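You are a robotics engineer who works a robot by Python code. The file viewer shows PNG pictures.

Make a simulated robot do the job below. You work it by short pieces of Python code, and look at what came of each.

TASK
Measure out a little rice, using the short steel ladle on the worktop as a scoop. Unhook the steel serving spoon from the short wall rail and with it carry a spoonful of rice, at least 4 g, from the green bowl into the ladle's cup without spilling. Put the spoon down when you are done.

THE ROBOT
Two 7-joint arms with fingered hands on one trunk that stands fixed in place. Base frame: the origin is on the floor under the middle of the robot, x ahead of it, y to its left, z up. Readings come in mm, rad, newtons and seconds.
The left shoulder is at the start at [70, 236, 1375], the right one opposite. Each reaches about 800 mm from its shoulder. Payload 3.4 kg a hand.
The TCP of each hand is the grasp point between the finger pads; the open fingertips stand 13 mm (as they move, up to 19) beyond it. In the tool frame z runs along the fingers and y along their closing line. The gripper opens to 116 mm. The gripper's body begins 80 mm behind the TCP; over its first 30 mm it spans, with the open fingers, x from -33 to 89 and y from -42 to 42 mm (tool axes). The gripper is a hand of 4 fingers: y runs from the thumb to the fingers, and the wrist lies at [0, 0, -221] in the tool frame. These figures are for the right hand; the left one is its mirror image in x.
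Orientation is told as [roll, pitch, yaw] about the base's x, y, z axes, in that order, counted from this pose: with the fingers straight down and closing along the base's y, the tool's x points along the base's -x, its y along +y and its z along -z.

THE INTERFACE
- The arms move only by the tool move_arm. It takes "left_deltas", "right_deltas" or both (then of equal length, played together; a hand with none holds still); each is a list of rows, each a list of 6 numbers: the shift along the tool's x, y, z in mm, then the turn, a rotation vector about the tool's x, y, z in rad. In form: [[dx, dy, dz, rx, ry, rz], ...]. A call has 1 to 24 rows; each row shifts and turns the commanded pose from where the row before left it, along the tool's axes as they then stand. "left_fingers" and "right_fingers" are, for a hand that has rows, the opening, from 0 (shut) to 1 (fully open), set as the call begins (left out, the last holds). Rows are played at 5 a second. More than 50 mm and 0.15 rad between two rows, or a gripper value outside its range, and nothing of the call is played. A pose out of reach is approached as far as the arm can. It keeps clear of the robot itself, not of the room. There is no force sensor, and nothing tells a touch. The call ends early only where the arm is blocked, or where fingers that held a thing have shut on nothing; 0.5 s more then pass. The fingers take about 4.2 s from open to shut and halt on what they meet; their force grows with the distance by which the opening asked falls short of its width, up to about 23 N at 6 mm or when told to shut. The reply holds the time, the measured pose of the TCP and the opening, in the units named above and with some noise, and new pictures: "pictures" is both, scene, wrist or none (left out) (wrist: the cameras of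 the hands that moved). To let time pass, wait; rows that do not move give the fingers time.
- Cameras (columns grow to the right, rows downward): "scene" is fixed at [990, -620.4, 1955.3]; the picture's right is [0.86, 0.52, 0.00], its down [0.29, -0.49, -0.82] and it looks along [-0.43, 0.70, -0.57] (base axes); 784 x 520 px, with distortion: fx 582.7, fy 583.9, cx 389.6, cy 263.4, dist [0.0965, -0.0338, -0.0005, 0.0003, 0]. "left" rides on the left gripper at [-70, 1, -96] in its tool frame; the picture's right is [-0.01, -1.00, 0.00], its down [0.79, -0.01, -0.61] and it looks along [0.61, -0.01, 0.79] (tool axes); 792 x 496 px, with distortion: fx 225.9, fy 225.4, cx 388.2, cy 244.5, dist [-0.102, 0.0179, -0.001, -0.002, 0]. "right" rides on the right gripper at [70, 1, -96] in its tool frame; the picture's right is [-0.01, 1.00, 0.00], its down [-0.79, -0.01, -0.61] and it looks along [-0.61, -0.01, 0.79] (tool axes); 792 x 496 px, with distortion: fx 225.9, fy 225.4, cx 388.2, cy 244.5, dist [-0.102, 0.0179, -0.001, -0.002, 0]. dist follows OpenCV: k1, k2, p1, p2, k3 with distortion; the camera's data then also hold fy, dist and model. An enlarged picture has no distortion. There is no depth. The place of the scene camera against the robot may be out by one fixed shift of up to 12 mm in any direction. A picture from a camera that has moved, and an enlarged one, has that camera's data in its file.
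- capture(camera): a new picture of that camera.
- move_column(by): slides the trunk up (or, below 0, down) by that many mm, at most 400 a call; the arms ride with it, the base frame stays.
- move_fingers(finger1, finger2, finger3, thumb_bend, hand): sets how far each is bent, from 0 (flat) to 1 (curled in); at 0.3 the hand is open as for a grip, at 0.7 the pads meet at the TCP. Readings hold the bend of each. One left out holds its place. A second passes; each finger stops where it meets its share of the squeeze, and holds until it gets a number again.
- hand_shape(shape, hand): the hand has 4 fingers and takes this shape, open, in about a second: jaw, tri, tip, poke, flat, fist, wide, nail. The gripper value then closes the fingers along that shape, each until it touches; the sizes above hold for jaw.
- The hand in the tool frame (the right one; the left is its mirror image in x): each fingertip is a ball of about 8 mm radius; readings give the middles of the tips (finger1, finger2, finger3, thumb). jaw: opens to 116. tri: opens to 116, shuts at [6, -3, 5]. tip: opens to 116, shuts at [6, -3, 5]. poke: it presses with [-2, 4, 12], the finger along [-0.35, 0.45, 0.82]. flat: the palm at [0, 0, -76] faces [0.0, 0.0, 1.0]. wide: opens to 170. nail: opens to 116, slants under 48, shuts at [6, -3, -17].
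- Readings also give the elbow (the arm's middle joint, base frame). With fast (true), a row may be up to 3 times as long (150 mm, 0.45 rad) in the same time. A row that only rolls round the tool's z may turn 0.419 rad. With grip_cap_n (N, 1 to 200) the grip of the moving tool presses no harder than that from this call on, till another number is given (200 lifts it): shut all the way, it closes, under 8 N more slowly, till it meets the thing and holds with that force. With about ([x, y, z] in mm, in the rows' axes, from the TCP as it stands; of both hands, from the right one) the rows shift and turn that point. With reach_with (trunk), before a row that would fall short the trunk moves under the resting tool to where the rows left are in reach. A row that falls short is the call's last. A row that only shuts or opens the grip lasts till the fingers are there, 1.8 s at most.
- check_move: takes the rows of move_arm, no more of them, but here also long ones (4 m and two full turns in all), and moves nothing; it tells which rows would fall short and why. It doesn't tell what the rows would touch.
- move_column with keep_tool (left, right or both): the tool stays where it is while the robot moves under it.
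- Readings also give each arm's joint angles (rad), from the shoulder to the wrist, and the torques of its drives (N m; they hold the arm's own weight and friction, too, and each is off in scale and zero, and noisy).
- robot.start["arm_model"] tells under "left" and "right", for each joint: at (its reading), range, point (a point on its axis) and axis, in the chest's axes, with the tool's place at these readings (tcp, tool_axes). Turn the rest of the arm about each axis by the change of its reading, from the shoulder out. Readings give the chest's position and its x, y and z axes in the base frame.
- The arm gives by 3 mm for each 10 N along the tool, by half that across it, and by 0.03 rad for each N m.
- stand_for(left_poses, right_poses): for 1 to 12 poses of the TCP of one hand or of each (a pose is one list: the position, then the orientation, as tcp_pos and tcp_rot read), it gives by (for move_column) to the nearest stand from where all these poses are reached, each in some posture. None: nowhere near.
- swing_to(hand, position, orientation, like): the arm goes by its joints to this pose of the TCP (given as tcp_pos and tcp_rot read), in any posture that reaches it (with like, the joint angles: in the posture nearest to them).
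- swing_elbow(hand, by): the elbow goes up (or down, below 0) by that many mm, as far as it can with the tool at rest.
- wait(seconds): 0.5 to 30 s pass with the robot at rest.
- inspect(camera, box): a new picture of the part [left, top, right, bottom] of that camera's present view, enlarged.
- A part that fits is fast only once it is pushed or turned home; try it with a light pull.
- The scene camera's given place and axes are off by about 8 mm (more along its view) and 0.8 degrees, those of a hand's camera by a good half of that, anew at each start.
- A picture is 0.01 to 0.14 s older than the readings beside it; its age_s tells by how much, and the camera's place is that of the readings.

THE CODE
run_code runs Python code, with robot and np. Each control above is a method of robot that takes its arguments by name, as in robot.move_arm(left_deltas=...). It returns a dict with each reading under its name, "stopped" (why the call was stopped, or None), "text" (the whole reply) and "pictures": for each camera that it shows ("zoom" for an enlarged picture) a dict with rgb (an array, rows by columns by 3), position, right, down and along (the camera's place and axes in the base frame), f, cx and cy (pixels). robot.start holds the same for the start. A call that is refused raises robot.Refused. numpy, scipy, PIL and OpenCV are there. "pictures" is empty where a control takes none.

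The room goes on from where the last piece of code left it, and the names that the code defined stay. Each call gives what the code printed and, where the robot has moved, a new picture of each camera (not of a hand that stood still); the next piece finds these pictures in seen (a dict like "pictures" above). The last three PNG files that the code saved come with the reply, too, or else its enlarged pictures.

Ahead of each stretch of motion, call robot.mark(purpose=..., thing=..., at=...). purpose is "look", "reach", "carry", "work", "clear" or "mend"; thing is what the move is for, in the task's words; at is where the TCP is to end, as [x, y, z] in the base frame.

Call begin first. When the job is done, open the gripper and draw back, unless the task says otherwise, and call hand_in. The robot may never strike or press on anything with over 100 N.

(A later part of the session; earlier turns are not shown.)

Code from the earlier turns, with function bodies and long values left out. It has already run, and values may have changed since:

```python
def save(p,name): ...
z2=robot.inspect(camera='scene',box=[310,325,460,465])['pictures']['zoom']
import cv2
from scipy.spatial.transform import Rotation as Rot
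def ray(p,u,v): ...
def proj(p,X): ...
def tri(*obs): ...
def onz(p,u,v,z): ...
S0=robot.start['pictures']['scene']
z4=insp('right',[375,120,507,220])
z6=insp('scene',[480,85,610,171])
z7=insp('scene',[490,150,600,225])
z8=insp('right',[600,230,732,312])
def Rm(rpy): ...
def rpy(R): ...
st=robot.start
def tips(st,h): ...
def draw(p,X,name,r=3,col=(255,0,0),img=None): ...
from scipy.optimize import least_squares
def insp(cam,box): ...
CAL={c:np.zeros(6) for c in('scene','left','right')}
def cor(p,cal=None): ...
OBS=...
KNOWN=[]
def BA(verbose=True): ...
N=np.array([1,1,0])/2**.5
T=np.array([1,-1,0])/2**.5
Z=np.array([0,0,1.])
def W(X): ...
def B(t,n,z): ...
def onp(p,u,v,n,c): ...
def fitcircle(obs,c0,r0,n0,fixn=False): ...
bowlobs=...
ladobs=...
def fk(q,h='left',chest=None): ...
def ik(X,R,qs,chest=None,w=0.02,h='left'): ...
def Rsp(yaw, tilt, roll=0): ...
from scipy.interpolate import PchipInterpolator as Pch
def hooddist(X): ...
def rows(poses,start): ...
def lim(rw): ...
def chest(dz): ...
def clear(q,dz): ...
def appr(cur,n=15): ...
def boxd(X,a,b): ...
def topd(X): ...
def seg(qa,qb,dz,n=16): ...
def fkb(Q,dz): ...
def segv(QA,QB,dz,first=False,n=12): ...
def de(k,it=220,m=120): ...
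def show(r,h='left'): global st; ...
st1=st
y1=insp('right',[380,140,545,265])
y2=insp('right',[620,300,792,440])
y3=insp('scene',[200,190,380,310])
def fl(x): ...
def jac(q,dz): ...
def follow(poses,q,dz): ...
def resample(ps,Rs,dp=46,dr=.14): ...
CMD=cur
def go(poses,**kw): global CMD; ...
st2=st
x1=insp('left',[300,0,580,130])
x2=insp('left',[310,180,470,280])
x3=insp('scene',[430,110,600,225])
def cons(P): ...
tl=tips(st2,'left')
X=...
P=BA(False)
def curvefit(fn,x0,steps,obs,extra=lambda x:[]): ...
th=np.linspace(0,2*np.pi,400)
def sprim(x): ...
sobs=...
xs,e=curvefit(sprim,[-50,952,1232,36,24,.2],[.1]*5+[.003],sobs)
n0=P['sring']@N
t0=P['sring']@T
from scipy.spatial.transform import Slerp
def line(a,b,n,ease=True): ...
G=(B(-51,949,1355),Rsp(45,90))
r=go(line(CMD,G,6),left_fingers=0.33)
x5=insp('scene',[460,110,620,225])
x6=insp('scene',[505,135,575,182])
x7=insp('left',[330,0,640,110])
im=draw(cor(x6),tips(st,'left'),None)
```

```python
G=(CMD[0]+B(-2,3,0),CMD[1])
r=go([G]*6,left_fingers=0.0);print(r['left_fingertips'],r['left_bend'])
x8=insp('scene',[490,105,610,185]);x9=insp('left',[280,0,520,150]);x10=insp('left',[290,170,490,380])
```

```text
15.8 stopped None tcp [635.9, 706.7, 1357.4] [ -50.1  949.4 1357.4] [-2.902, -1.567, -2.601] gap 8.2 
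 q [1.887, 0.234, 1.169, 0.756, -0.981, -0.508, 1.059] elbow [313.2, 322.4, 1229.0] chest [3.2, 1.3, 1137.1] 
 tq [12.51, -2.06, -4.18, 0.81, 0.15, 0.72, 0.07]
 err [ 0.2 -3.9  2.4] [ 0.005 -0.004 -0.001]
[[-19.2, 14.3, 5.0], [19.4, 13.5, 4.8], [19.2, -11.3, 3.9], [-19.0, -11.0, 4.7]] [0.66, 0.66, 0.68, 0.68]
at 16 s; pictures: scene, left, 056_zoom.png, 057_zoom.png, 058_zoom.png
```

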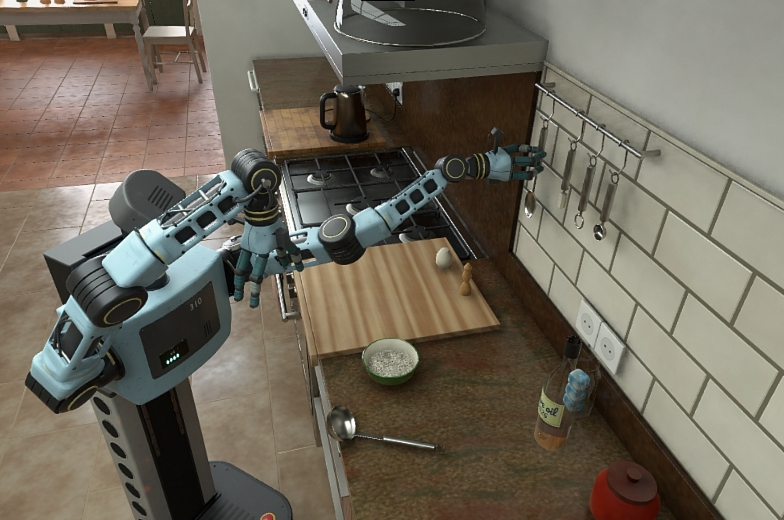

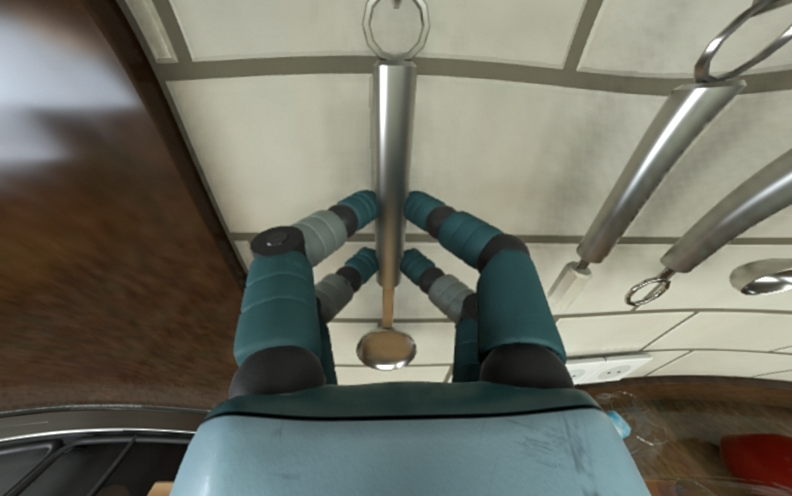

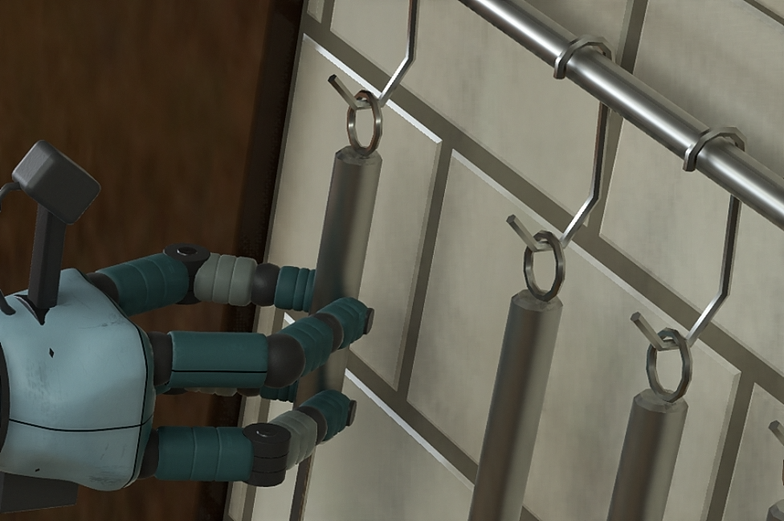

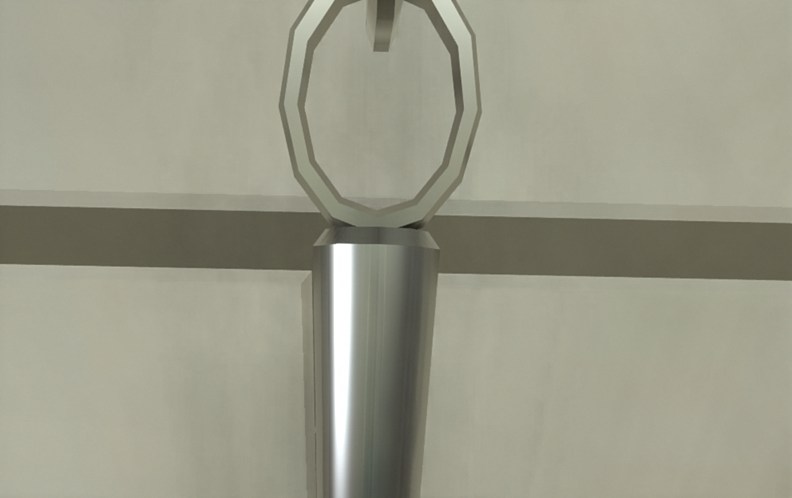

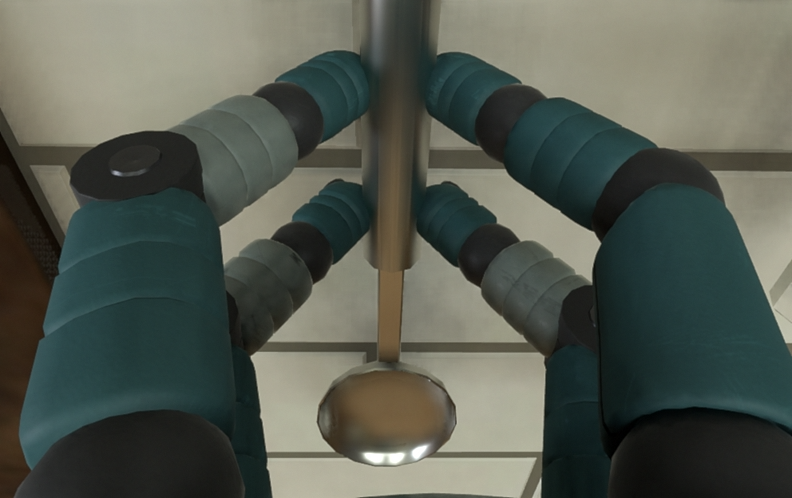

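```python
stg=st;g=CMD[0].copy()
ps=[(g+B(0,n,z),CMD[1]) for n,z in [(0,4),(-1,8),(-5,10),(-9,13),(-13,16.5),(-18,19),(-26,20),(-40,20),(-55,19)]]
print(robot.check_move(left_deltas=rows(ps,CMD))['text'][:100])
robot.mark(purpose='carry',thing='steel serving spoon',at=fl(ps[-1][0].round()))
r=go(ps);print(r['left_fingertips'])
x11=insp('scene',[440,85,640,218]);x12=insp('left',[320,295,452,378])
```

```text
every row is in reach
left fingertips at the last pose, as now bent (base frame): [[590.0, 682.0, 13
18.8 stopped None tcp [594.7, 668.2, 1375.1] [ -52.   893.  1375.1] [-2.425, -1.567, -3.074] gap 7.4 
 q [1.894, 0.009, 1.175, 1.145, -0.883, -0.658, 0.848] elbow [325.4, 266.3, 1231.4] chest [4.1, 2.9, 1135.9] 
 tq [13.15, -2.6, -6.22, -0.13, 0.35, 0.72, 0.02]
 err [-2.1 -3.6  1.1] [ 0.001 -0.003 -0.002]
[[-19.2, 14.3, 5.0], [19.4, 13.5, 4.8], [19.2, -11.3, 3.9], [-19.0, -11.0, 4.7]]
at 19 s; pictures: scene, left, 062_zoom.png, 063_zoom.png
```

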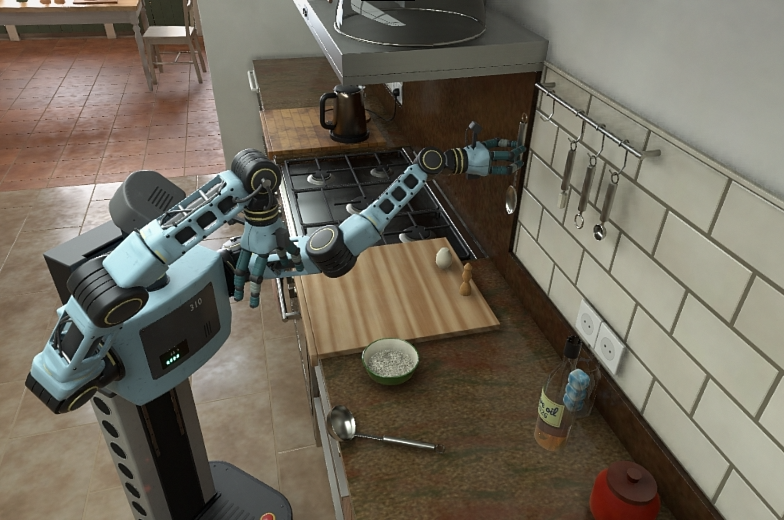

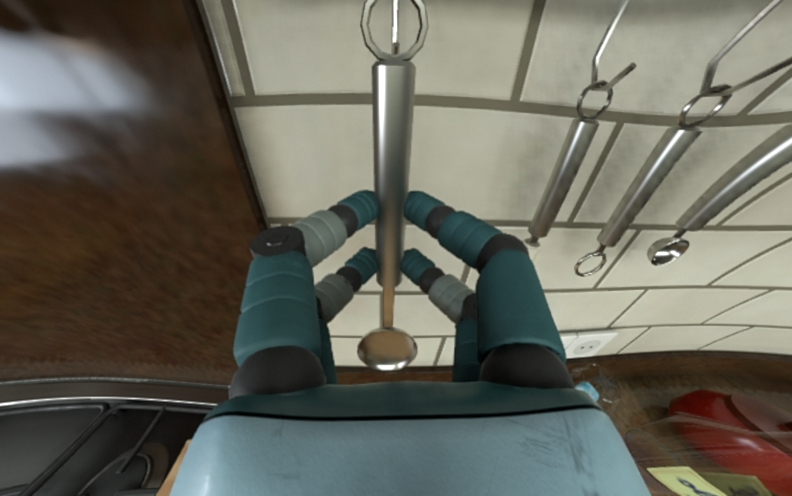

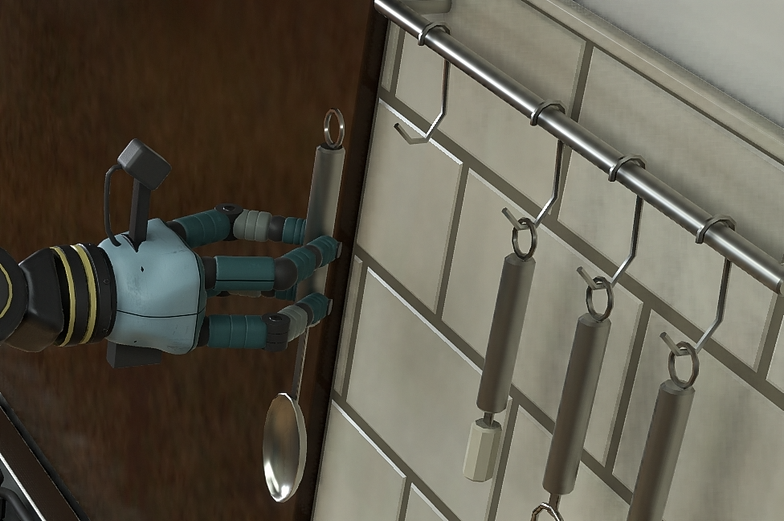

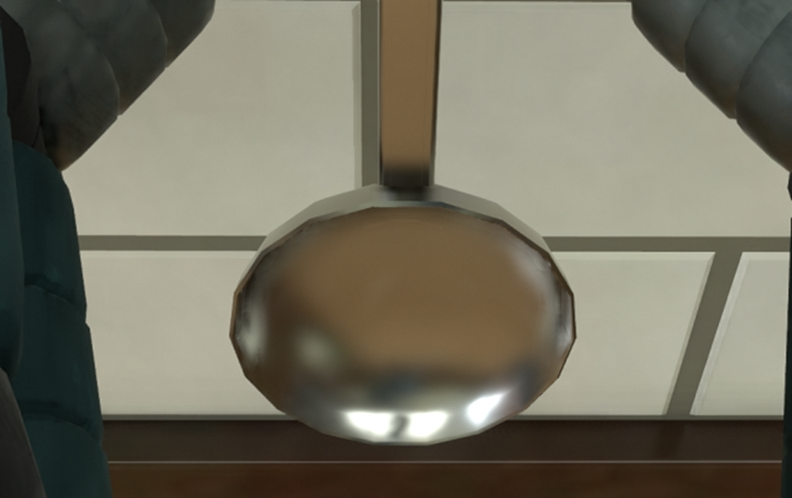

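```python
st4=st
def pose(s): return np.array(s['left_tcp_pos']),Rm(s['left_tcp_rot'])
x13=insp('scene',[480,175,550,222]);x14=insp('scene',[350,332,432,388]);x15=insp('scene',[312,402,378,446])
def rimtool(x):
    Rr=Rot.from_rotvec(x[3:6]).as_matrix()
    return x[:3]+np.stack([37.2*np.cos(th),26.3*np.sin(th),0*th],1)@Rr.T
pp,RR=pose(st4)
ob=[(x12,[(403,207),(230,330),(576,335),(402,445),(250,378),(557,380),(315,215),(495,218),(255,255),(550,258),(330,433),(478,434)]),(x11,[(286,393),(264,440),(266,480),(279,502),(292,490),(300,450),(299,415),(273,402)])]
SP,e=curvefit(lambda x:pp+rimtool(x)@RR.T,[124,0,0,0,0,0],[.1]*3+[.003]*3,ob,lambda x:list(x[3:6]*[10,40,60]));print(SP.round(3),e)
riceobs=[(z2,[(413,93),(326,150),(499,150),(360,103),(470,107),(338,120),(490,125)]),(z4,[(545,90),(608,165),(510,270),(600,120),(575,235),(450,250)]),(y1,[(628,150),(590,100),(500,279),(450,265)])]
print(fitcircle(riceobs,[467,291,930],55,[0,0,1],True))
bowlobs.append((y1,[(681,165),(590,85),(510,320),(419,240),(650,105),(450,298)]))
print(fitcircle(bowlobs,[460,290,955],65,[0,0,1],True))
ladobs.append((y1,[(104,228),(125,238),(180,227),(232,190),(212,181),(160,192),(215,210)]))
print(fitcircle(ladobs,[470,80,935],40,[.7,.25,.6]))
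for k in ('lring','lh0','lh1','lstem','bc1'): print(k,P[k].round(1))
```

```text
[ 1.21748e+02  7.95000e-01  4.73000e-01  1.40000e-02 -1.00000e-03
 -5.00000e-03] 5.8
(array([470.776, 290.616, 931.929,  56.463,   0.   ,   0.   ,   1.   ]), np.float64(3.0))
(array([470.31 , 290.456, 960.21 ,  68.885,   0.   ,   0.   ,   1.   ]), np.float64(3.7))
(array([4.75380e+02, 8.10190e+01, 9.39447e+02, 3.91290e+01, 7.28000e-01,
       2.54000e-01, 6.42000e-01]), np.float64(2.5))
lring [677.  153.1 907.7]
lh0 [561.  111.6 908.6]
lh1 [666.5 148.4 908.9]
lstem [498.7  90.2 908.7]
bc1 [284.3 242.2 913.5]
at 19 s; pictures: 065_zoom.png, 066_zoom.png, 067_zoom.png
```

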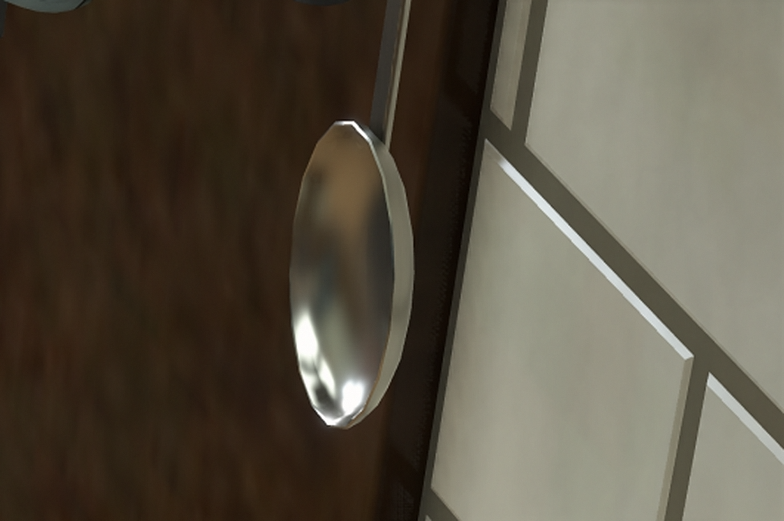

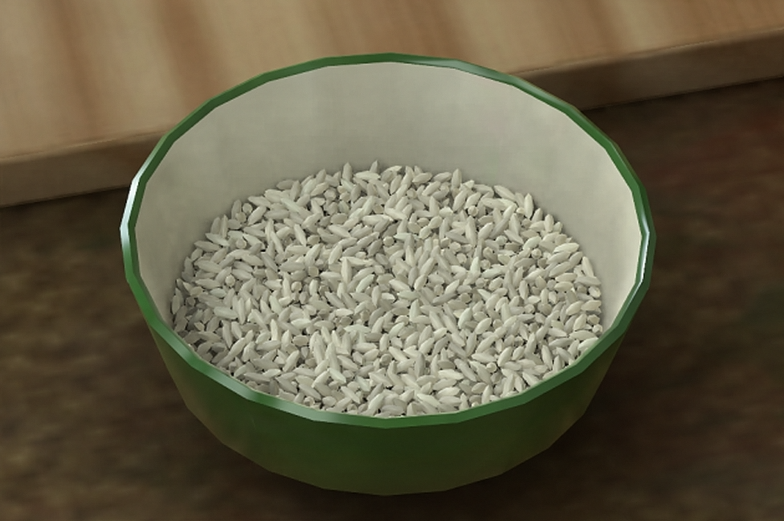

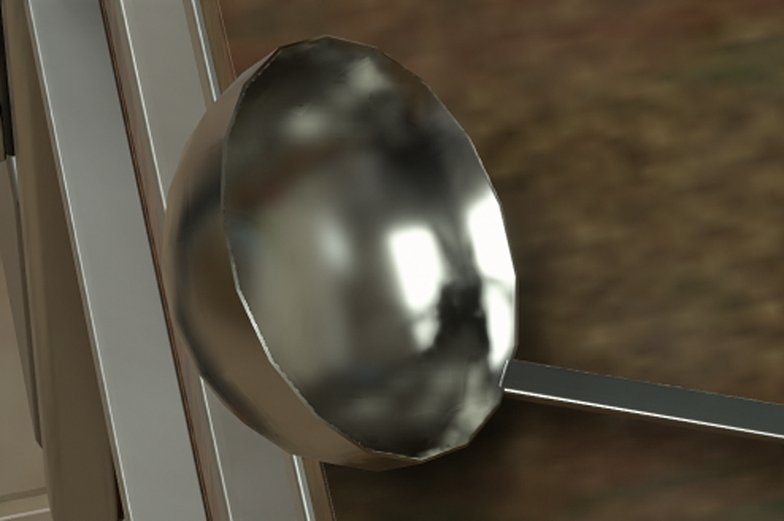

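```python
print('bottle',onp(S0,549,440,Z,900),'brush',onp(S0,578,405,Z,900),'jar',onp(S0,625,480,Z,1020))
TIP=np.array([159.,0.8,0.5]);BC=np.array([470.4,290.5,0]);LC=np.array([475.4,81.,0])
def tp(C,s,z,tilt,yaw,side=0):
    R=Rsp(yaw,tilt);d=-np.array([np.cos(np.radians(yaw)),np.sin(np.radians(yaw)),0])
    return (C+s*d+z*Z+side*R[:,1]-R@TIP,R)
def carry(c,n=20):
    e=tp(BC,-20,985,55,25)[0]
    K=np.array([[*c,45,90],[*B(60,830,1290),38,78],[*e,25,55]]);sp=Pch([0,.42,1],K);s=np.linspace(0,1,n+1)[1:];s=.5*s+.5*(3*s*s-2*s**3)
    return [(k[:3],Rsp(k[3],k[4])) for k in sp(s)]
JOB=[tp(BC,-15,925,50,25),tp(BC,35,920,30,25),tp(BC,40,985,3,25),tp(LC,5,985,3,14),tp(LC,8,928,8,14),tp(LC,12,920,60,14)]
q=np.array(st['left_joint angles'])
for dz in (-240,-110,-60):
    q1=q
    for d in np.linspace(-240,dz,8): q1=follow([CMD],q1,d)[0][-1]
    ps=carry(CMD[0]);al=list(ps)
    for j in JOB: al+=line(al[-1],j,5)
    Q,E=follow(al,q1,dz);J=fkb(Q,dz)[2]
    print(dz,q1.round(2),E.max())
    for i in list(range(3,20,4))+list(range(24,50,5)): print('  ',Q[i].round(2),W(J[i,3]),round(E[i],3))
print(robot.check_move(left_deltas=rows(ps[1::2]+JOB,CMD))['text'][:300])
```

```text
bottle [868.80917545 305.06347156 900.        ] brush [895.25505072 438.44249132 900.        ] jar [1026.00393173  187.46559535 1020.        ]
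-240 [ 1.89  0.03  1.18  1.12 -0.89 -0.65  0.86] 0.050086784601633585
   [ 1.85 -0.1   1.2   1.22 -0.94 -0.7   0.89] [  68.4  401.9 1222.8] 0.0
   [ 1.79 -0.3   1.21  1.41 -1.   -0.8   0.91] [ 106.9  362.2 1206.2] 0.0
   [ 1.45 -0.4   0.87  1.66 -0.88 -1.14  1.07] [ 129.5  340.  1124.5] 0.017
   [ 1.09 -0.4   0.51  1.89 -0.75 -1.48  1.22] [ 119.6  320.1 1040. ] 0.001
   [ 0.86 -0.4   0.31  2.04 -0.7  -1.67  1.31] [103.5 297.4 992.4] 0.001
   [ 0.73 -0.4   0.34  2.02 -0.64 -1.62  1.35] [ 88.  283.1 965.1] 0.001
   [ 0.85 -0.36  0.44  1.83 -0.71 -1.87  1.35] [ 95.2 307.1 985.9] 0.0
   [ 1.3  -0.26  0.81  1.17 -0.99 -2.01  1.35] [ 107.3  368.7 1085.1] 0.007
   [ 1.37 -0.4   0.48  0.71 -0.62 -1.94  1.84] [ 132.5  331.9 1112. ] 0.02
   [ 1.11 -0.4   0.23  0.99 -0.48 -1.93  1.85] [ 125.1  315.8 1049.6] 0.002
   [ 0.47 -0.28 -0.51  2.09 -0.69 -1.72  1.94] [ 45.8 252.2 917.6] 0.001
-110 [ 1.58 -0.08  1.25  1.42 -0.44 -0.63  0.56] 0.08719251986323358
   [ 1.57 -0.2   1.28  1.49 -0.52 -0.64  0.61] [  97.4  390.  1276.2] 0.0
   [ 1.55 -0.4   1.32  1.64 -0.63 -0.7   0.65] [ 127.1  345.3 1268. ] 0.001
   [ 1.01 -0.4   0.77  1.82 -0.6  -1.05  1.12] [ 109.6  318.  1146.7] 0.003
   [ 0.67 -0.4   0.47  2.   -0.55 -1.27  1.32] [  77.8  277.4 1081.7] 0.001
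   [ 0.45 -0.4   0.29  2.1  -0.53 -1.38  1.43] [  49.3  242.6 1048.8] 0.001
   [ 0.38 -0.4   0.34  2.   -0.49 -1.3   1.46] [  36.4  233.4 1038.8] 0.0
   [ 0.53 -0.36  0.44  1.81 -0.53 -1.59  1.45] [  52.6  267.  1055.7] 0.0
   [ 0.93 -0.15  0.57  1.2  -0.57 -1.9   1.51] [  66.8  364.4 1124. ] 0.0
   [ 1.11 -0.4   0.42  0.75 -0.58 -1.73  1.84] [ 122.1  319.8 1175.8] 0.006
   [ 0.91 -0.4   0.27  0.91 -0.51 -1.64  1.86] [ 108.5  300.8 1132.3] 0.001
   [ 0.07 -0.27 -0.49  2.04 -0.79 -1.3   2.07] [ -25.2  188.  1009.2] 0.001
-60 [ 1.46 -0.1   1.27  1.47 -0.27 -0.61  0.5 ] 0.10401845814444771
   [ 1.45 -0.22  1.3   1.54 -0.36 -0.62  0.53] [  99.6  385.9 1293.3] 0.001
   [ 1.42 -0.4   1.33  1.67 -0.47 -0.66  0.6 ] [ 125.7  344.  1284.9] 0.027
   [ 0.87 -0.4   0.77  1.83 -0.51 -0.96  1.15] [  96.3  304.6 1165.9] 0.003
   [ 0.54 -0.4   0.48  1.99 -0.49 -1.15  1.36] [  59.3  259.  1109.4] 0.001
   [ 0.32 -0.4   0.3   2.07 -0.48 -1.24  1.47] [  28.9  222.5 1083.5] 0.001
   [ 0.28 -0.39  0.35  1.94 -0.45 -1.16  1.5 ] [  18.4  219.8 1077.2] 0.0
   [ 0.44 -0.34  0.44  1.75 -0.48 -1.47  1.49] [  36.4  256.1 1091.6] 0.0
   [ 0.86 -0.13  0.56  1.14 -0.52 -1.79  1.55] [  55.6  359.8 1156.5] 0.001
   [ 1.06 -0.37  0.43  0.66 -0.57 -1.6   1.87] [ 115.7  323.3 1214.2] 0.0
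   [ 0.89 -0.4   0.35  0.79 -0.56 -1.49  1.86] [ 105.6  300.9 1177.6] 0.003
   [-0.04 -0.29 -0.45  1.96 -0.84 -1.13  2.13] [ -41.7  166.1 1057.3] 0.0
every row is in reach
left fingertips at the last pose, as now bent (base frame): [[550.0, 110.0, 1072.0], [532.0, 106.0, 1039.0], [537.0, 81.0, 1039.0], [556.0, 86.0, 1072.0]]
at 19 s; pictures: scene
```

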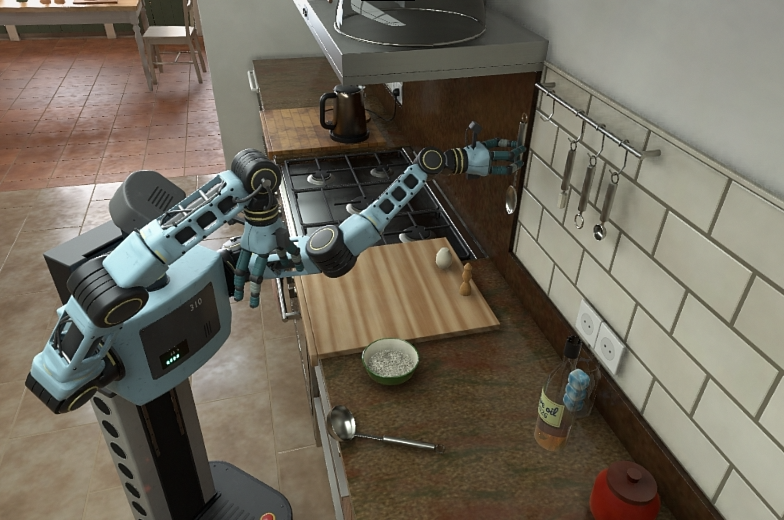

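```python
for dz in (-120,):
  for sd in ([1.0,0.6,0.25,1.42,-.1,-0.95,1.7],[1.0,0.8,0.,1.42,0,-0.95,2]):
    q1,_=ik(*CMD,np.array(sd),chest(dz))
    Q,E=follow(al,q1,dz);J=fkb(Q,dz)[2]
    print(dz,q1.round(2),W(fk(q1,chest=chest(dz))[2][3]),E.max())
    for i in list(range(3,20,8))+list(range(24,50,5)): print('  ',Q[i].round(2),W(J[i,3]),J[i,3].round(),round(E[i],3))
```

```text
-120 [ 0.96  0.61  0.3   1.41 -0.15 -0.93  1.74] [ -94.4  470.6 1152.2] 0.000991212783527612
   [ 0.91  0.54  0.27  1.48 -0.18 -1.02  1.77] [ -78.1  462.  1137.9] [ 271.  382. 1138.] 0.0
   [ 0.69  0.31  0.17  1.82 -0.21 -1.36  1.82] [ -46.8  411.  1074.8] [ 258.  324. 1075.] 0.0
   [ 0.39  0.12  0.02  2.11 -0.24 -1.6   1.87] [ -48.   333.1 1017.3] [ 202.  269. 1017.] 0.0
   [ 0.3   0.11  0.04  2.01 -0.21 -1.49  1.9 ] [ -61.8  315.3 1006. ] [ 179.  267. 1006.] 0.0
   [ 0.43  0.09  0.09  1.82 -0.12 -1.76  1.84] [ -36.   334.9 1021.8] [ 211.  262. 1022.] 0.0
   [ 0.84  0.13  0.16  1.21 -0.05 -2.01  1.79] [  11.8  401.7 1098.5] [ 292.  276. 1098.] 0.0
   [ 1.08 -0.23 -0.03  0.76 -0.1  -1.81  2.  ] [ 103.5  349.2 1157.4] [ 320.  174. 1157.] 0.0
   [ 0.9  -0.23 -0.08  0.93 -0.14 -1.72  2.01] [  88.7  332.2 1114.2] [ 298.  172. 1114.] 0.0
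   [ 0.23 -0.05 -0.61  2.05 -0.65 -1.49  2.23] [-34.9 255.8 997.2] [156. 206. 997.] 0.001
-120 [ 0.9   0.85  0.07  1.41 -0.02 -0.95  2.01] [-151.9  474.7 1167.2] 0.0009828374562199725
   [ 0.86  0.79  0.04  1.48 -0.03 -1.04  2.04] [-138.7  471.3 1154.8] [ 235.  431. 1155.] 0.001
   [ 0.66  0.63 -0.04  1.82 -0.   -1.39  2.12] [-117.   442.8 1100.1] [ 230.  396. 1100.] 0.0
   [ 0.42  0.49 -0.16  2.11  0.01 -1.64  2.2 ] [-116.   393.5 1046.1] [ 196.  360. 1046.] 0.001
   [ 0.32  0.47 -0.17  2.01  0.02 -1.53  2.23] [-127.2  376.7 1033.4] [ 176.  356. 1033.] 0.0
   [ 0.44  0.42 -0.14  1.82  0.2  -1.74  2.15] [ -98.7  387.4 1041.8] [ 204.  344. 1042.] 0.0
   [ 0.84  0.35 -0.15  1.21  0.36 -1.97  2.  ] [ -30.5  430.7 1106.6] [ 283.  326. 1107.] 0.0
   [ 1.11 -0.08 -0.37  0.76  0.27 -1.8   2.13] [  87.9  374.1 1160.6] [ 327.  202. 1161.] 0.0
   [ 0.94 -0.05 -0.41  0.93  0.23 -1.72  2.17] [  69.1  365.8 1118.6] [ 308.  210. 1119.] 0.0
   [ 0.47  0.23 -0.82  2.05 -0.4  -1.66  2.53] [ -46.5  346.6 1024.7] [ 212.  278. 1025.] 0.0
at 19 s; pictures: none, as the robot has not moved
```

```python
robot.mark(purpose='carry',thing='steel serving spoon',at=fl(tp(BC,-20,985,55,25)[0].round()))
r=robot.move_column(by=180,keep_tool='left');show(r)
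r=robot.swing_elbow(hand='left',by=-150);show(r);print(r['text'][:300])
JOB=[tp(BC,-15,925,50,25),tp(BC,35,920,30,25),tp(BC,40,985,6,25),tp(LC,5,985,6,14),tp(LC,8,928,8,14),tp(LC,12,920,60,14)]
ps=carry(CMD[0])
print(robot.check_move(left_deltas=rows(ps[1::2]+JOB,CMD))['text'][:300])
print(robot.check_move(left_deltas=[[0.]*6])['text'],CMD[0],tips(st,'left').round(1))
```

```text
22.2 stopped None tcp [595.8, 667.8, 1373.8] [ -50.9  893.5 1373.8] [-2.527, -1.567, -2.975] gap 7.5 
 q [1.457, -0.117, 1.258, 1.508, -0.272, -0.628, 0.499] elbow [343.4, 231.6, 1293.7] chest [2.9, 3.3, 1315.5] 
 tq [13.44, 0.57, -7.4, 1.26, 0.48, 0.48, 0.04]
23.7 stopped None tcp [595.2, 667.0, 1375.3] [ -50.8  892.5 1375.3] [-2.364, -1.568, -3.136] gap 7.5 
 q [0.915, 0.295, 0.604, 1.51, -0.244, -0.803, 1.429] elbow [289.9, 332.6, 1173.9] chest [2.8, 3.5, 1315.4] 
 tq [11.34, 5.02, -2.09, 5.48, 0.12, 1.17, -0.05]
time: 23.7
left_tcp_pos: [595.2, 667.0, 1375.3]
left_tcp_rot: [-2.364, -1.568, -3.136]
left_finger_gap: 7.5
left_shape: jaw
left_bend: [0.66, 0.66, 0.69, 0.68]
left_fingertips: [[-19.2, 14.3, 5.0], [19.4, 13.5, 4.8], [19.2, -11.3, 3.9], [-19.0, -11.0, 4.7]]
left_joint angles: [0.915, 0.295, 0.604, 1
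every row is in reach
left fingertips at the last pose, as now bent (base frame): [[550.0, 111.0, 1072.0], [532.0, 106.0, 1039.0], [537.0, 82.0, 1039.0], [556.0, 86.0, 1072.0]]
every row is in reach
left fingertips at the last pose, as now bent (base frame): [[590.0, 682.0, 1394.0], [590.0, 682.0, 1356.0], [607.0, 664.0, 1356.0], [607.0, 664.0, 1394.0]] [ 596.79812332  671.75144213 1374.        ] [[ 588.6  680.7 1394.5]
 [ 589.1  680.  1355.9]
 [ 606.   661.7 1356.1]
 [ 606.2  662.5 1394.3]]
at 24 s; pictures: scene, right, left
```

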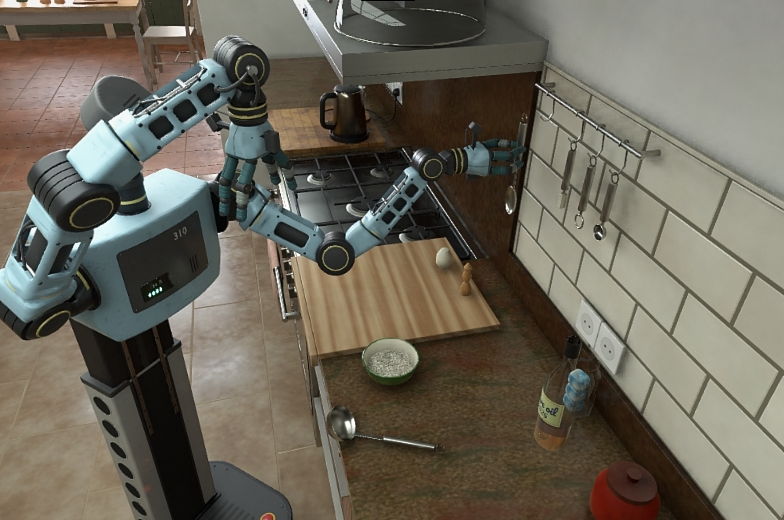

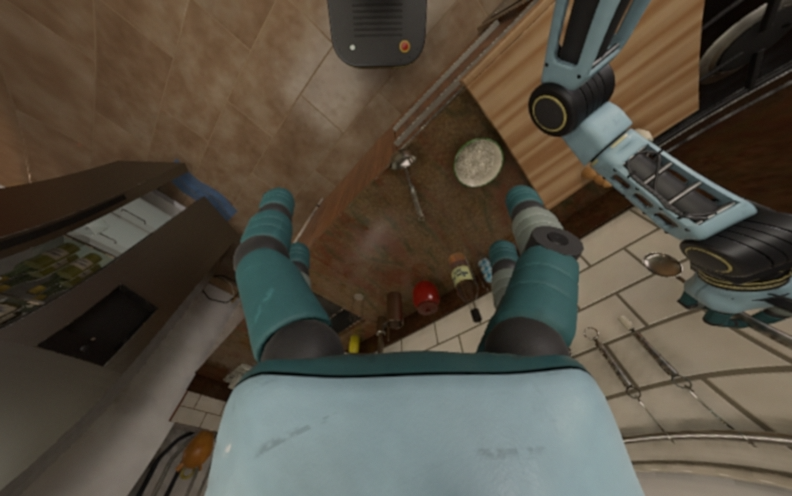

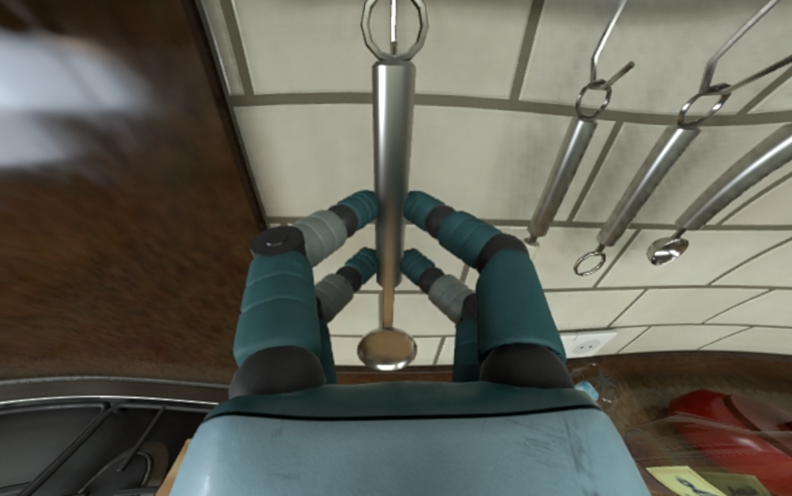

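```python
CMD=(np.array([596.2,668.8,1375.]),CMD[1])
ps=carry(CMD[0],16);print(lim(rows(ps,CMD)))
r=go(ps);st5=st
w1=insp('left',[250,240,530,416]);w2=insp('scene',[335,290,485,390]);w3=insp('right',[420,115,552,200])
def overlay(p,name):
    pp,RR=pose(st);im=draw(cor(p),pp+rimtool(SP)[::16]@RR.T,None,2)
    c=np.stack([np.cos(th),np.sin(th),0*th],1)[::12]
    im=draw(cor(p),BC+960.2*Z+68.9*c,None,2,(255,255,0),im);im=draw(cor(p),BC+932*Z+56.5*c,None,2,(0,255,255),im)
    ln=np.array([.728,.254,.642]);ln/=np.linalg.norm(ln);a=np.cross(ln,Z);a/=np.linalg.norm(a);b=np.cross(ln,a)
    draw(cor(p),LC+939.4*Z+39.1*(np.outer(c[:,0],a)+np.outer(c[:,1],b)),name,2,(255,0,255),im)
overlay(w1,'a.png');overlay(w2,'b.png');overlay(w3,'c.png')
```

```text
(np.float64(34.8), np.float64(0.058))
28.4 stopped None tcp [571.3, 336.2, 1115.8] [ 166.2  641.7 1115.8] [0.002, -0.959, 0.437] gap 7.5 
 q [0.264, -0.15, 0.147, 2.079, -0.386, -1.353, 1.695] elbow [165.6, 197.6, 1063.1] chest [3.4, 1.4, 1315.9] 
 tq [8.87, 0.19, -1.19, 5.19, -0.07, 0.92, -0.01]
 err [ 0.2 -0.4  0.3] [-0.003  0.001 -0.   ]
at 28 s; pictures: scene, left, a.png, b.png, c.png
```

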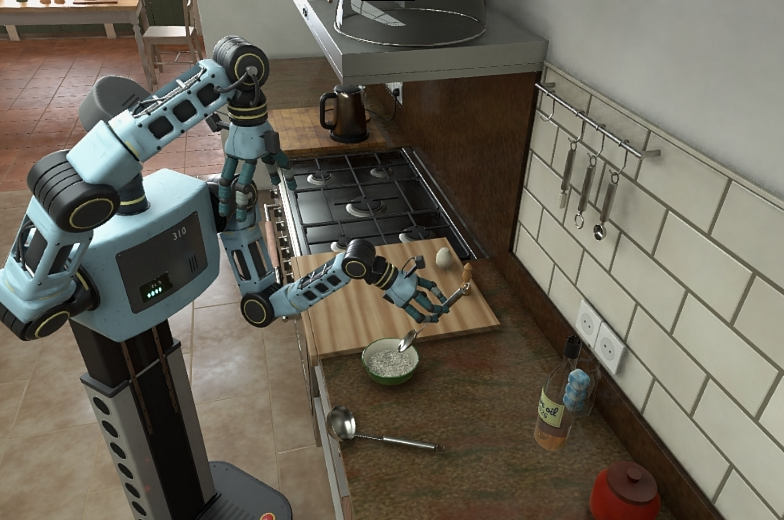

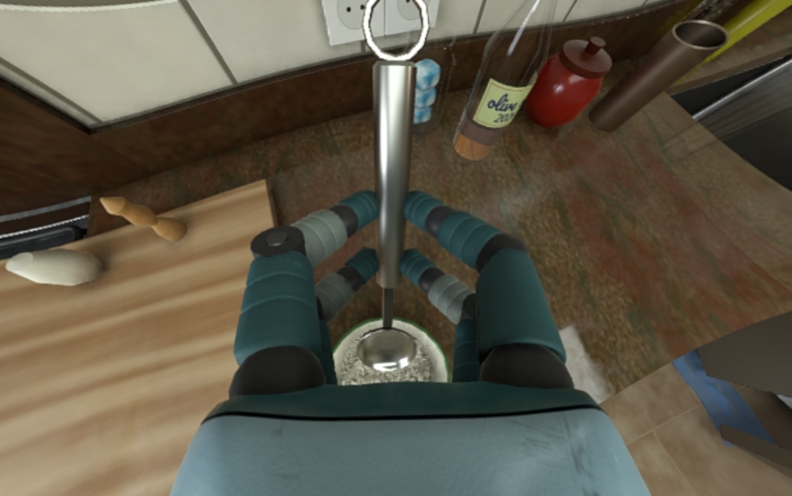

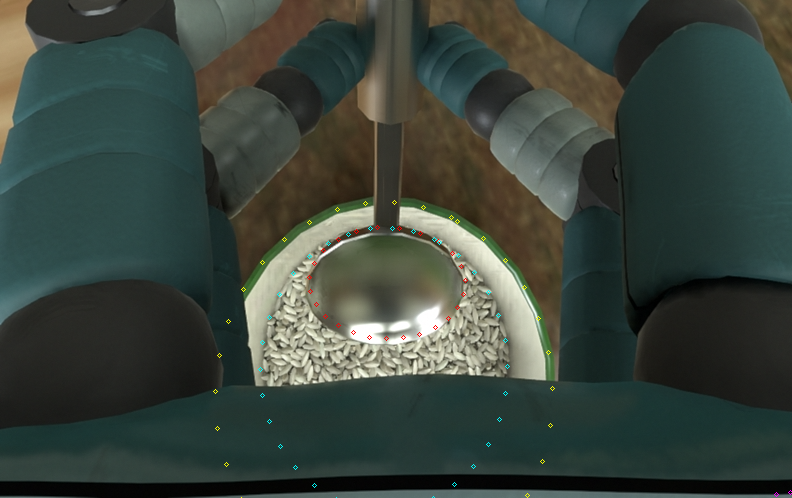

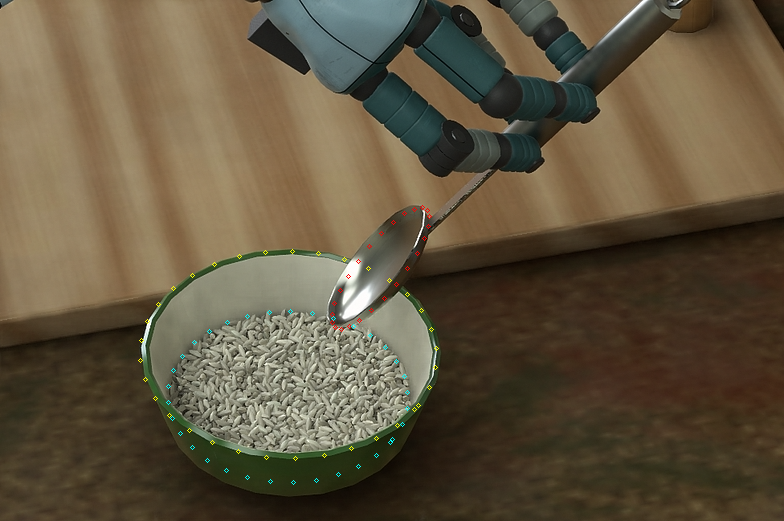

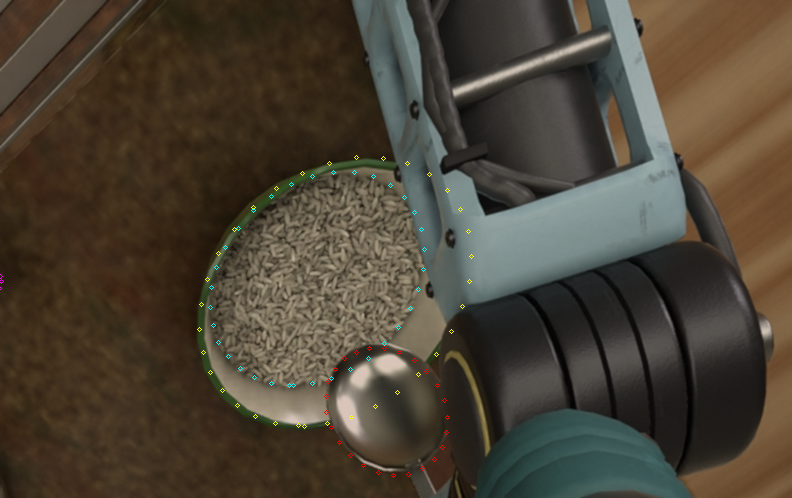

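```python
w4=insp('left',[320,295,452,378])
TIP=np.array([159.,0.8,-1.0])
K=np.array([[-20,985,55],[-21,958,54],[-18,936,52],[-10,924,47.5],[2,919,42],[16,918,36],[30,920,30.5],[39,926,25.5],[43,936,19.5],[44,948,13.5],[43,961,8.5],[42,972,6]])
sp=Pch([0,2,4,6,8,10,12,14,16,18,20.5,24],K)
ps=[tp(BC,*sp(i),25) for i in range(1,25)]
print(lim(rows(ps,CMD)));txt=robot.check_move(left_deltas=rows(ps,CMD))['text'];print(txt[:200])
if txt.startswith('every'):
    robot.mark(purpose='work',thing='rice in the green bowl',at=fl(ps[-1][0].round()))
    r=go(ps)
    w5=insp('left',[320,295,452,378]);w6=insp('scene',[350,315,460,388])
```

```text
(np.float64(15.9), np.float64(0.055))
every row is in reach
left fingertips at the last pose, as now bent (base frame): [[589.0, 360.0, 984.0], [554.0, 344.0, 980.0], [565.0, 322.0, 981.0], [599.0, 338.0, 984.0]]
33.6 stopped None tcp [577.0, 340.0, 987.0] [167.6 648.4 987. ] [-0.003, -0.111, 0.432] gap 7.9 
 q [0.724, -0.033, 0.351, 1.257, -0.278, -1.817, 1.658] elbow [268.9, 237.4, 1128.4] chest [3.3, 2.4, 1314.6] 
 tq [13.18, 1.5, -1.31, 5.28, 0.01, 0.03, -0.01]
 err [ 0.9  1.1 -0.6] [ 0.003 -0.006  0.004]
at 34 s; pictures: scene, left, 080_zoom.png, 083_zoom.png, 084_zoom.png
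```

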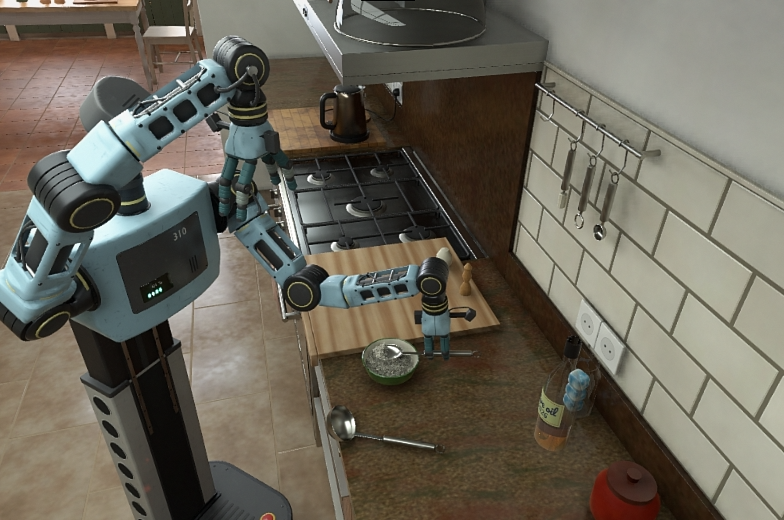

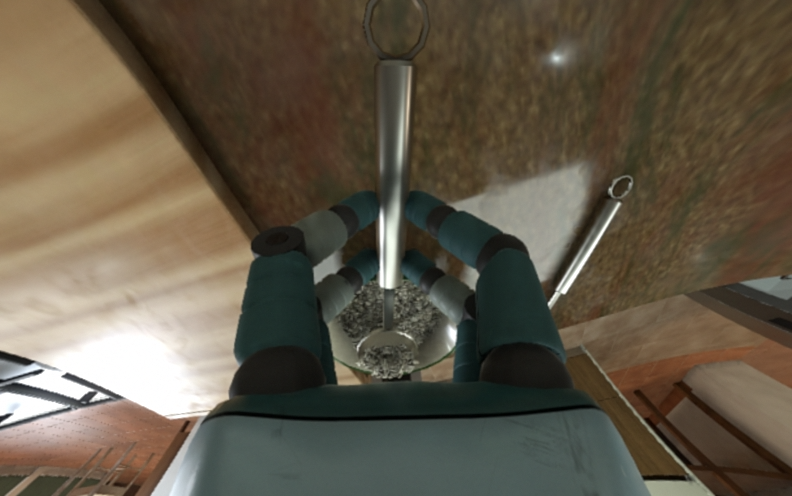

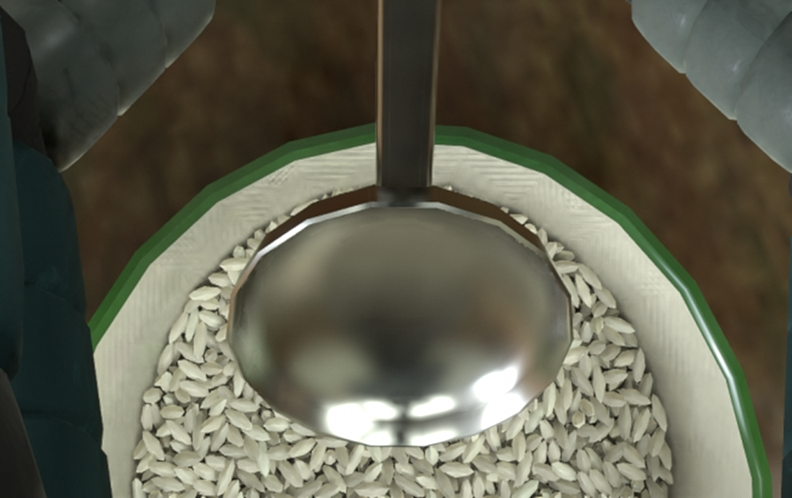

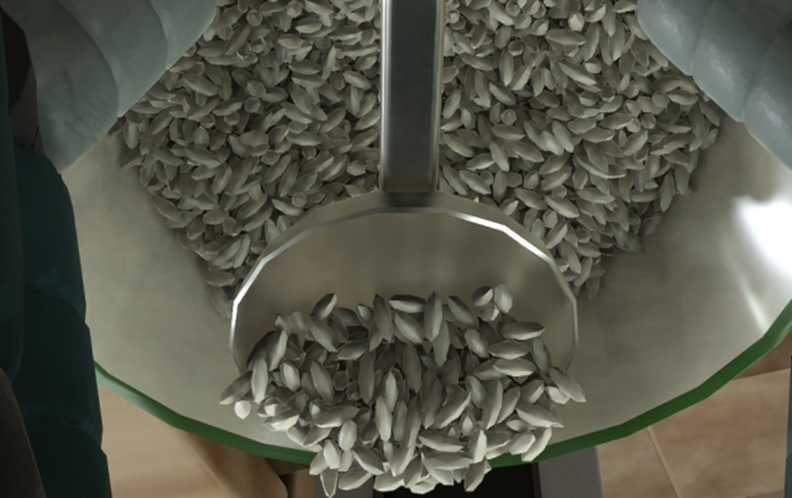

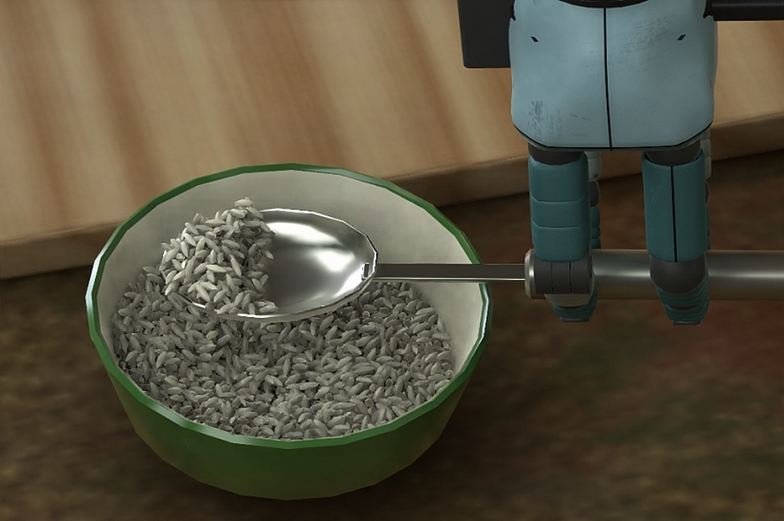

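```python
st6=st
w7=insp('scene',[364,333,414,366]);w8=insp('right',[450,140,520,185]);w9=insp('left',[340,325,436,386])
```

```text
at 34 s; pictures: 086_zoom.png, 087_zoom.png, 088_zoom.png
```

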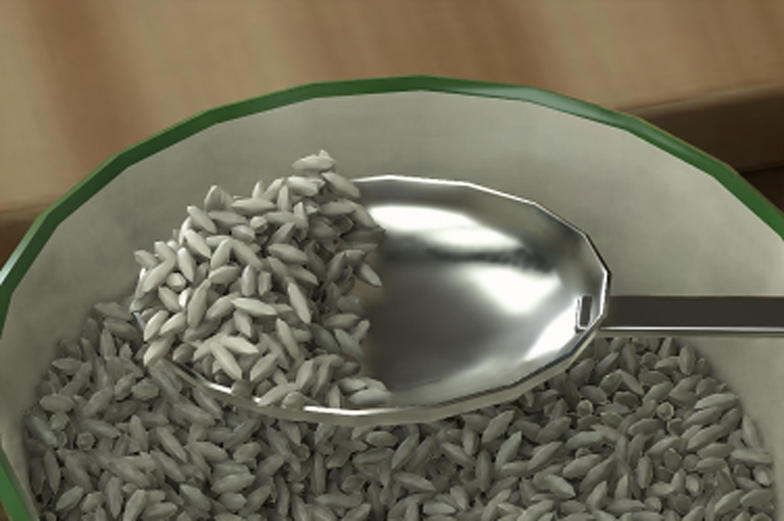

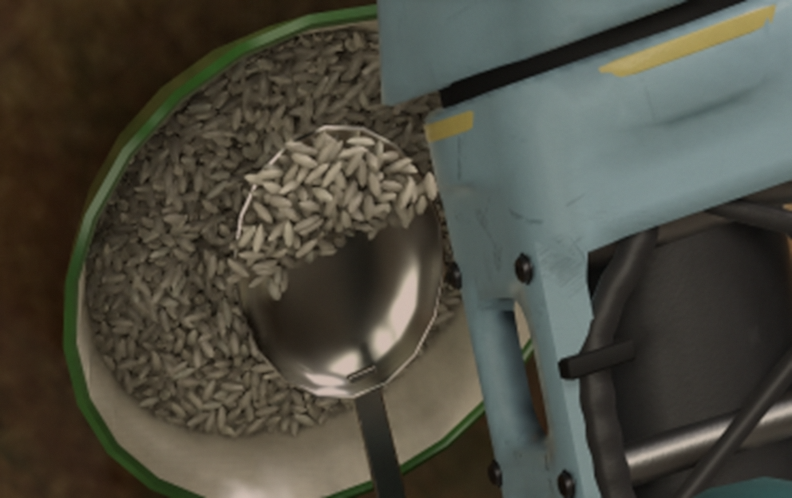

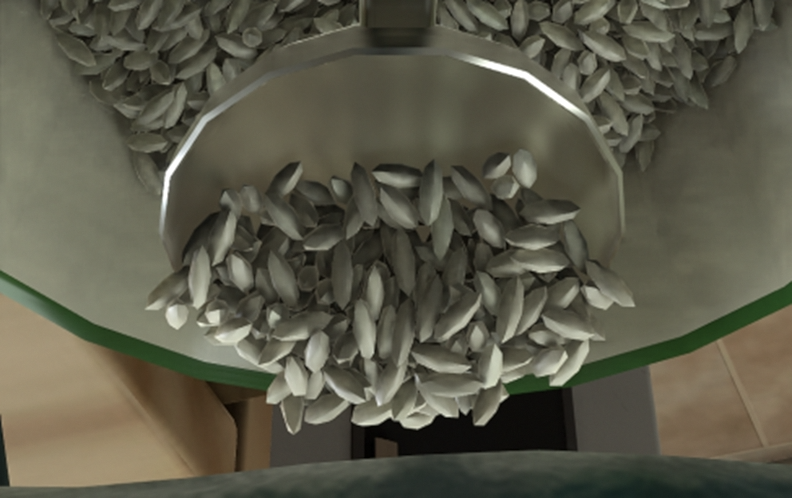

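```python
c=np.stack([np.cos(th),np.sin(th),0*th],1)
print(curvefit(lambda x:BC+x[0]*Z+x[1]*c,[915,50],[.1,.1],[(x14,[(187,407),(262,470),(390,494),(520,472),(590,407)])]))
K=np.array([[42,972,6],[25,961,20],[7,945,35],[-3,928,43],[2,917.5,43],[15,913.5,38.5],[28,914.5,33],[38,920,28],[44,929,22.5],[46,940,16.5],[45,954,9.5],[42,974,2]])
sp=Pch([0,2.3,4.3,6.3,8.3,10.3,12.3,14.3,16.3,18.3,20.6,24],K)
xx=np.linspace(0,np.pi,40);under=np.vstack([np.c_[37.2*(1-np.cos(xx)),12.3*np.sin(xx)],np.c_[np.linspace(74,122,30),np.full(30,6.)],np.c_[np.linspace(122,235,50),np.full(50,13.5)]])
for i in range(1,25,2):
    s,z,t=sp(i);t=np.radians(t);U=np.c_[s-under[:,0]*np.cos(t)-under[:,1]*np.sin(t),z+under[:,0]*np.sin(t)-under[:,1]*np.cos(t)]
    print(sp(i).round(1),np.linalg.norm(U-[-66,960],axis=1).min().round(1),U[:,1].min().round(1))
ps=[tp(BC,*sp(i),25) for i in range(1,25)]
print(lim(rows(ps,CMD)));txt=robot.check_move(left_deltas=rows(ps,CMD))['text'];print(txt[:200])
overlay(w6,'a.png');overlay(w8,'b.png');overlay(w5,'c.png')
```

```text
(array([925.7377101 ,  59.84711133]), np.float64(6.8))
[ 35.1 968.1  11.7] 22.4 961.4
[ 18.5 956.   25.4] 26.7 952.5
[  2.3 938.8  38.8] 17.7 936.9
[ -2.2 923.6  43. ] 10.6 922.0
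[  5.7 915.5  42.1] 9.1 913.9
[ 19.7 913.6  36.6] 8.0 911.6
[ 31.9 915.8  31.2] 6.9 913.1
[ 40.6 922.8  26.1] 7.5 919.4
[ 45.  932.6  20.4] 7.1 928.3
[ 45.9 944.2  14.3] 6.3 938.3
[ 44.8 956.4   8.5] 6.8 948.5
[ 43.1 968.2   3.9] 9.6 958.2
(np.float64(12.5), np.float64(0.137))
every row is in reach
left fingertips at the last pose, as now bent (base frame): [[589.0, 360.0, 974.0], [555.0, 344.0, 973.0], [565.0, 322.0, 974.0], [600.0, 338.0, 974.0]]
at 34 s; pictures: scene, a.png, b.png, c.png
```

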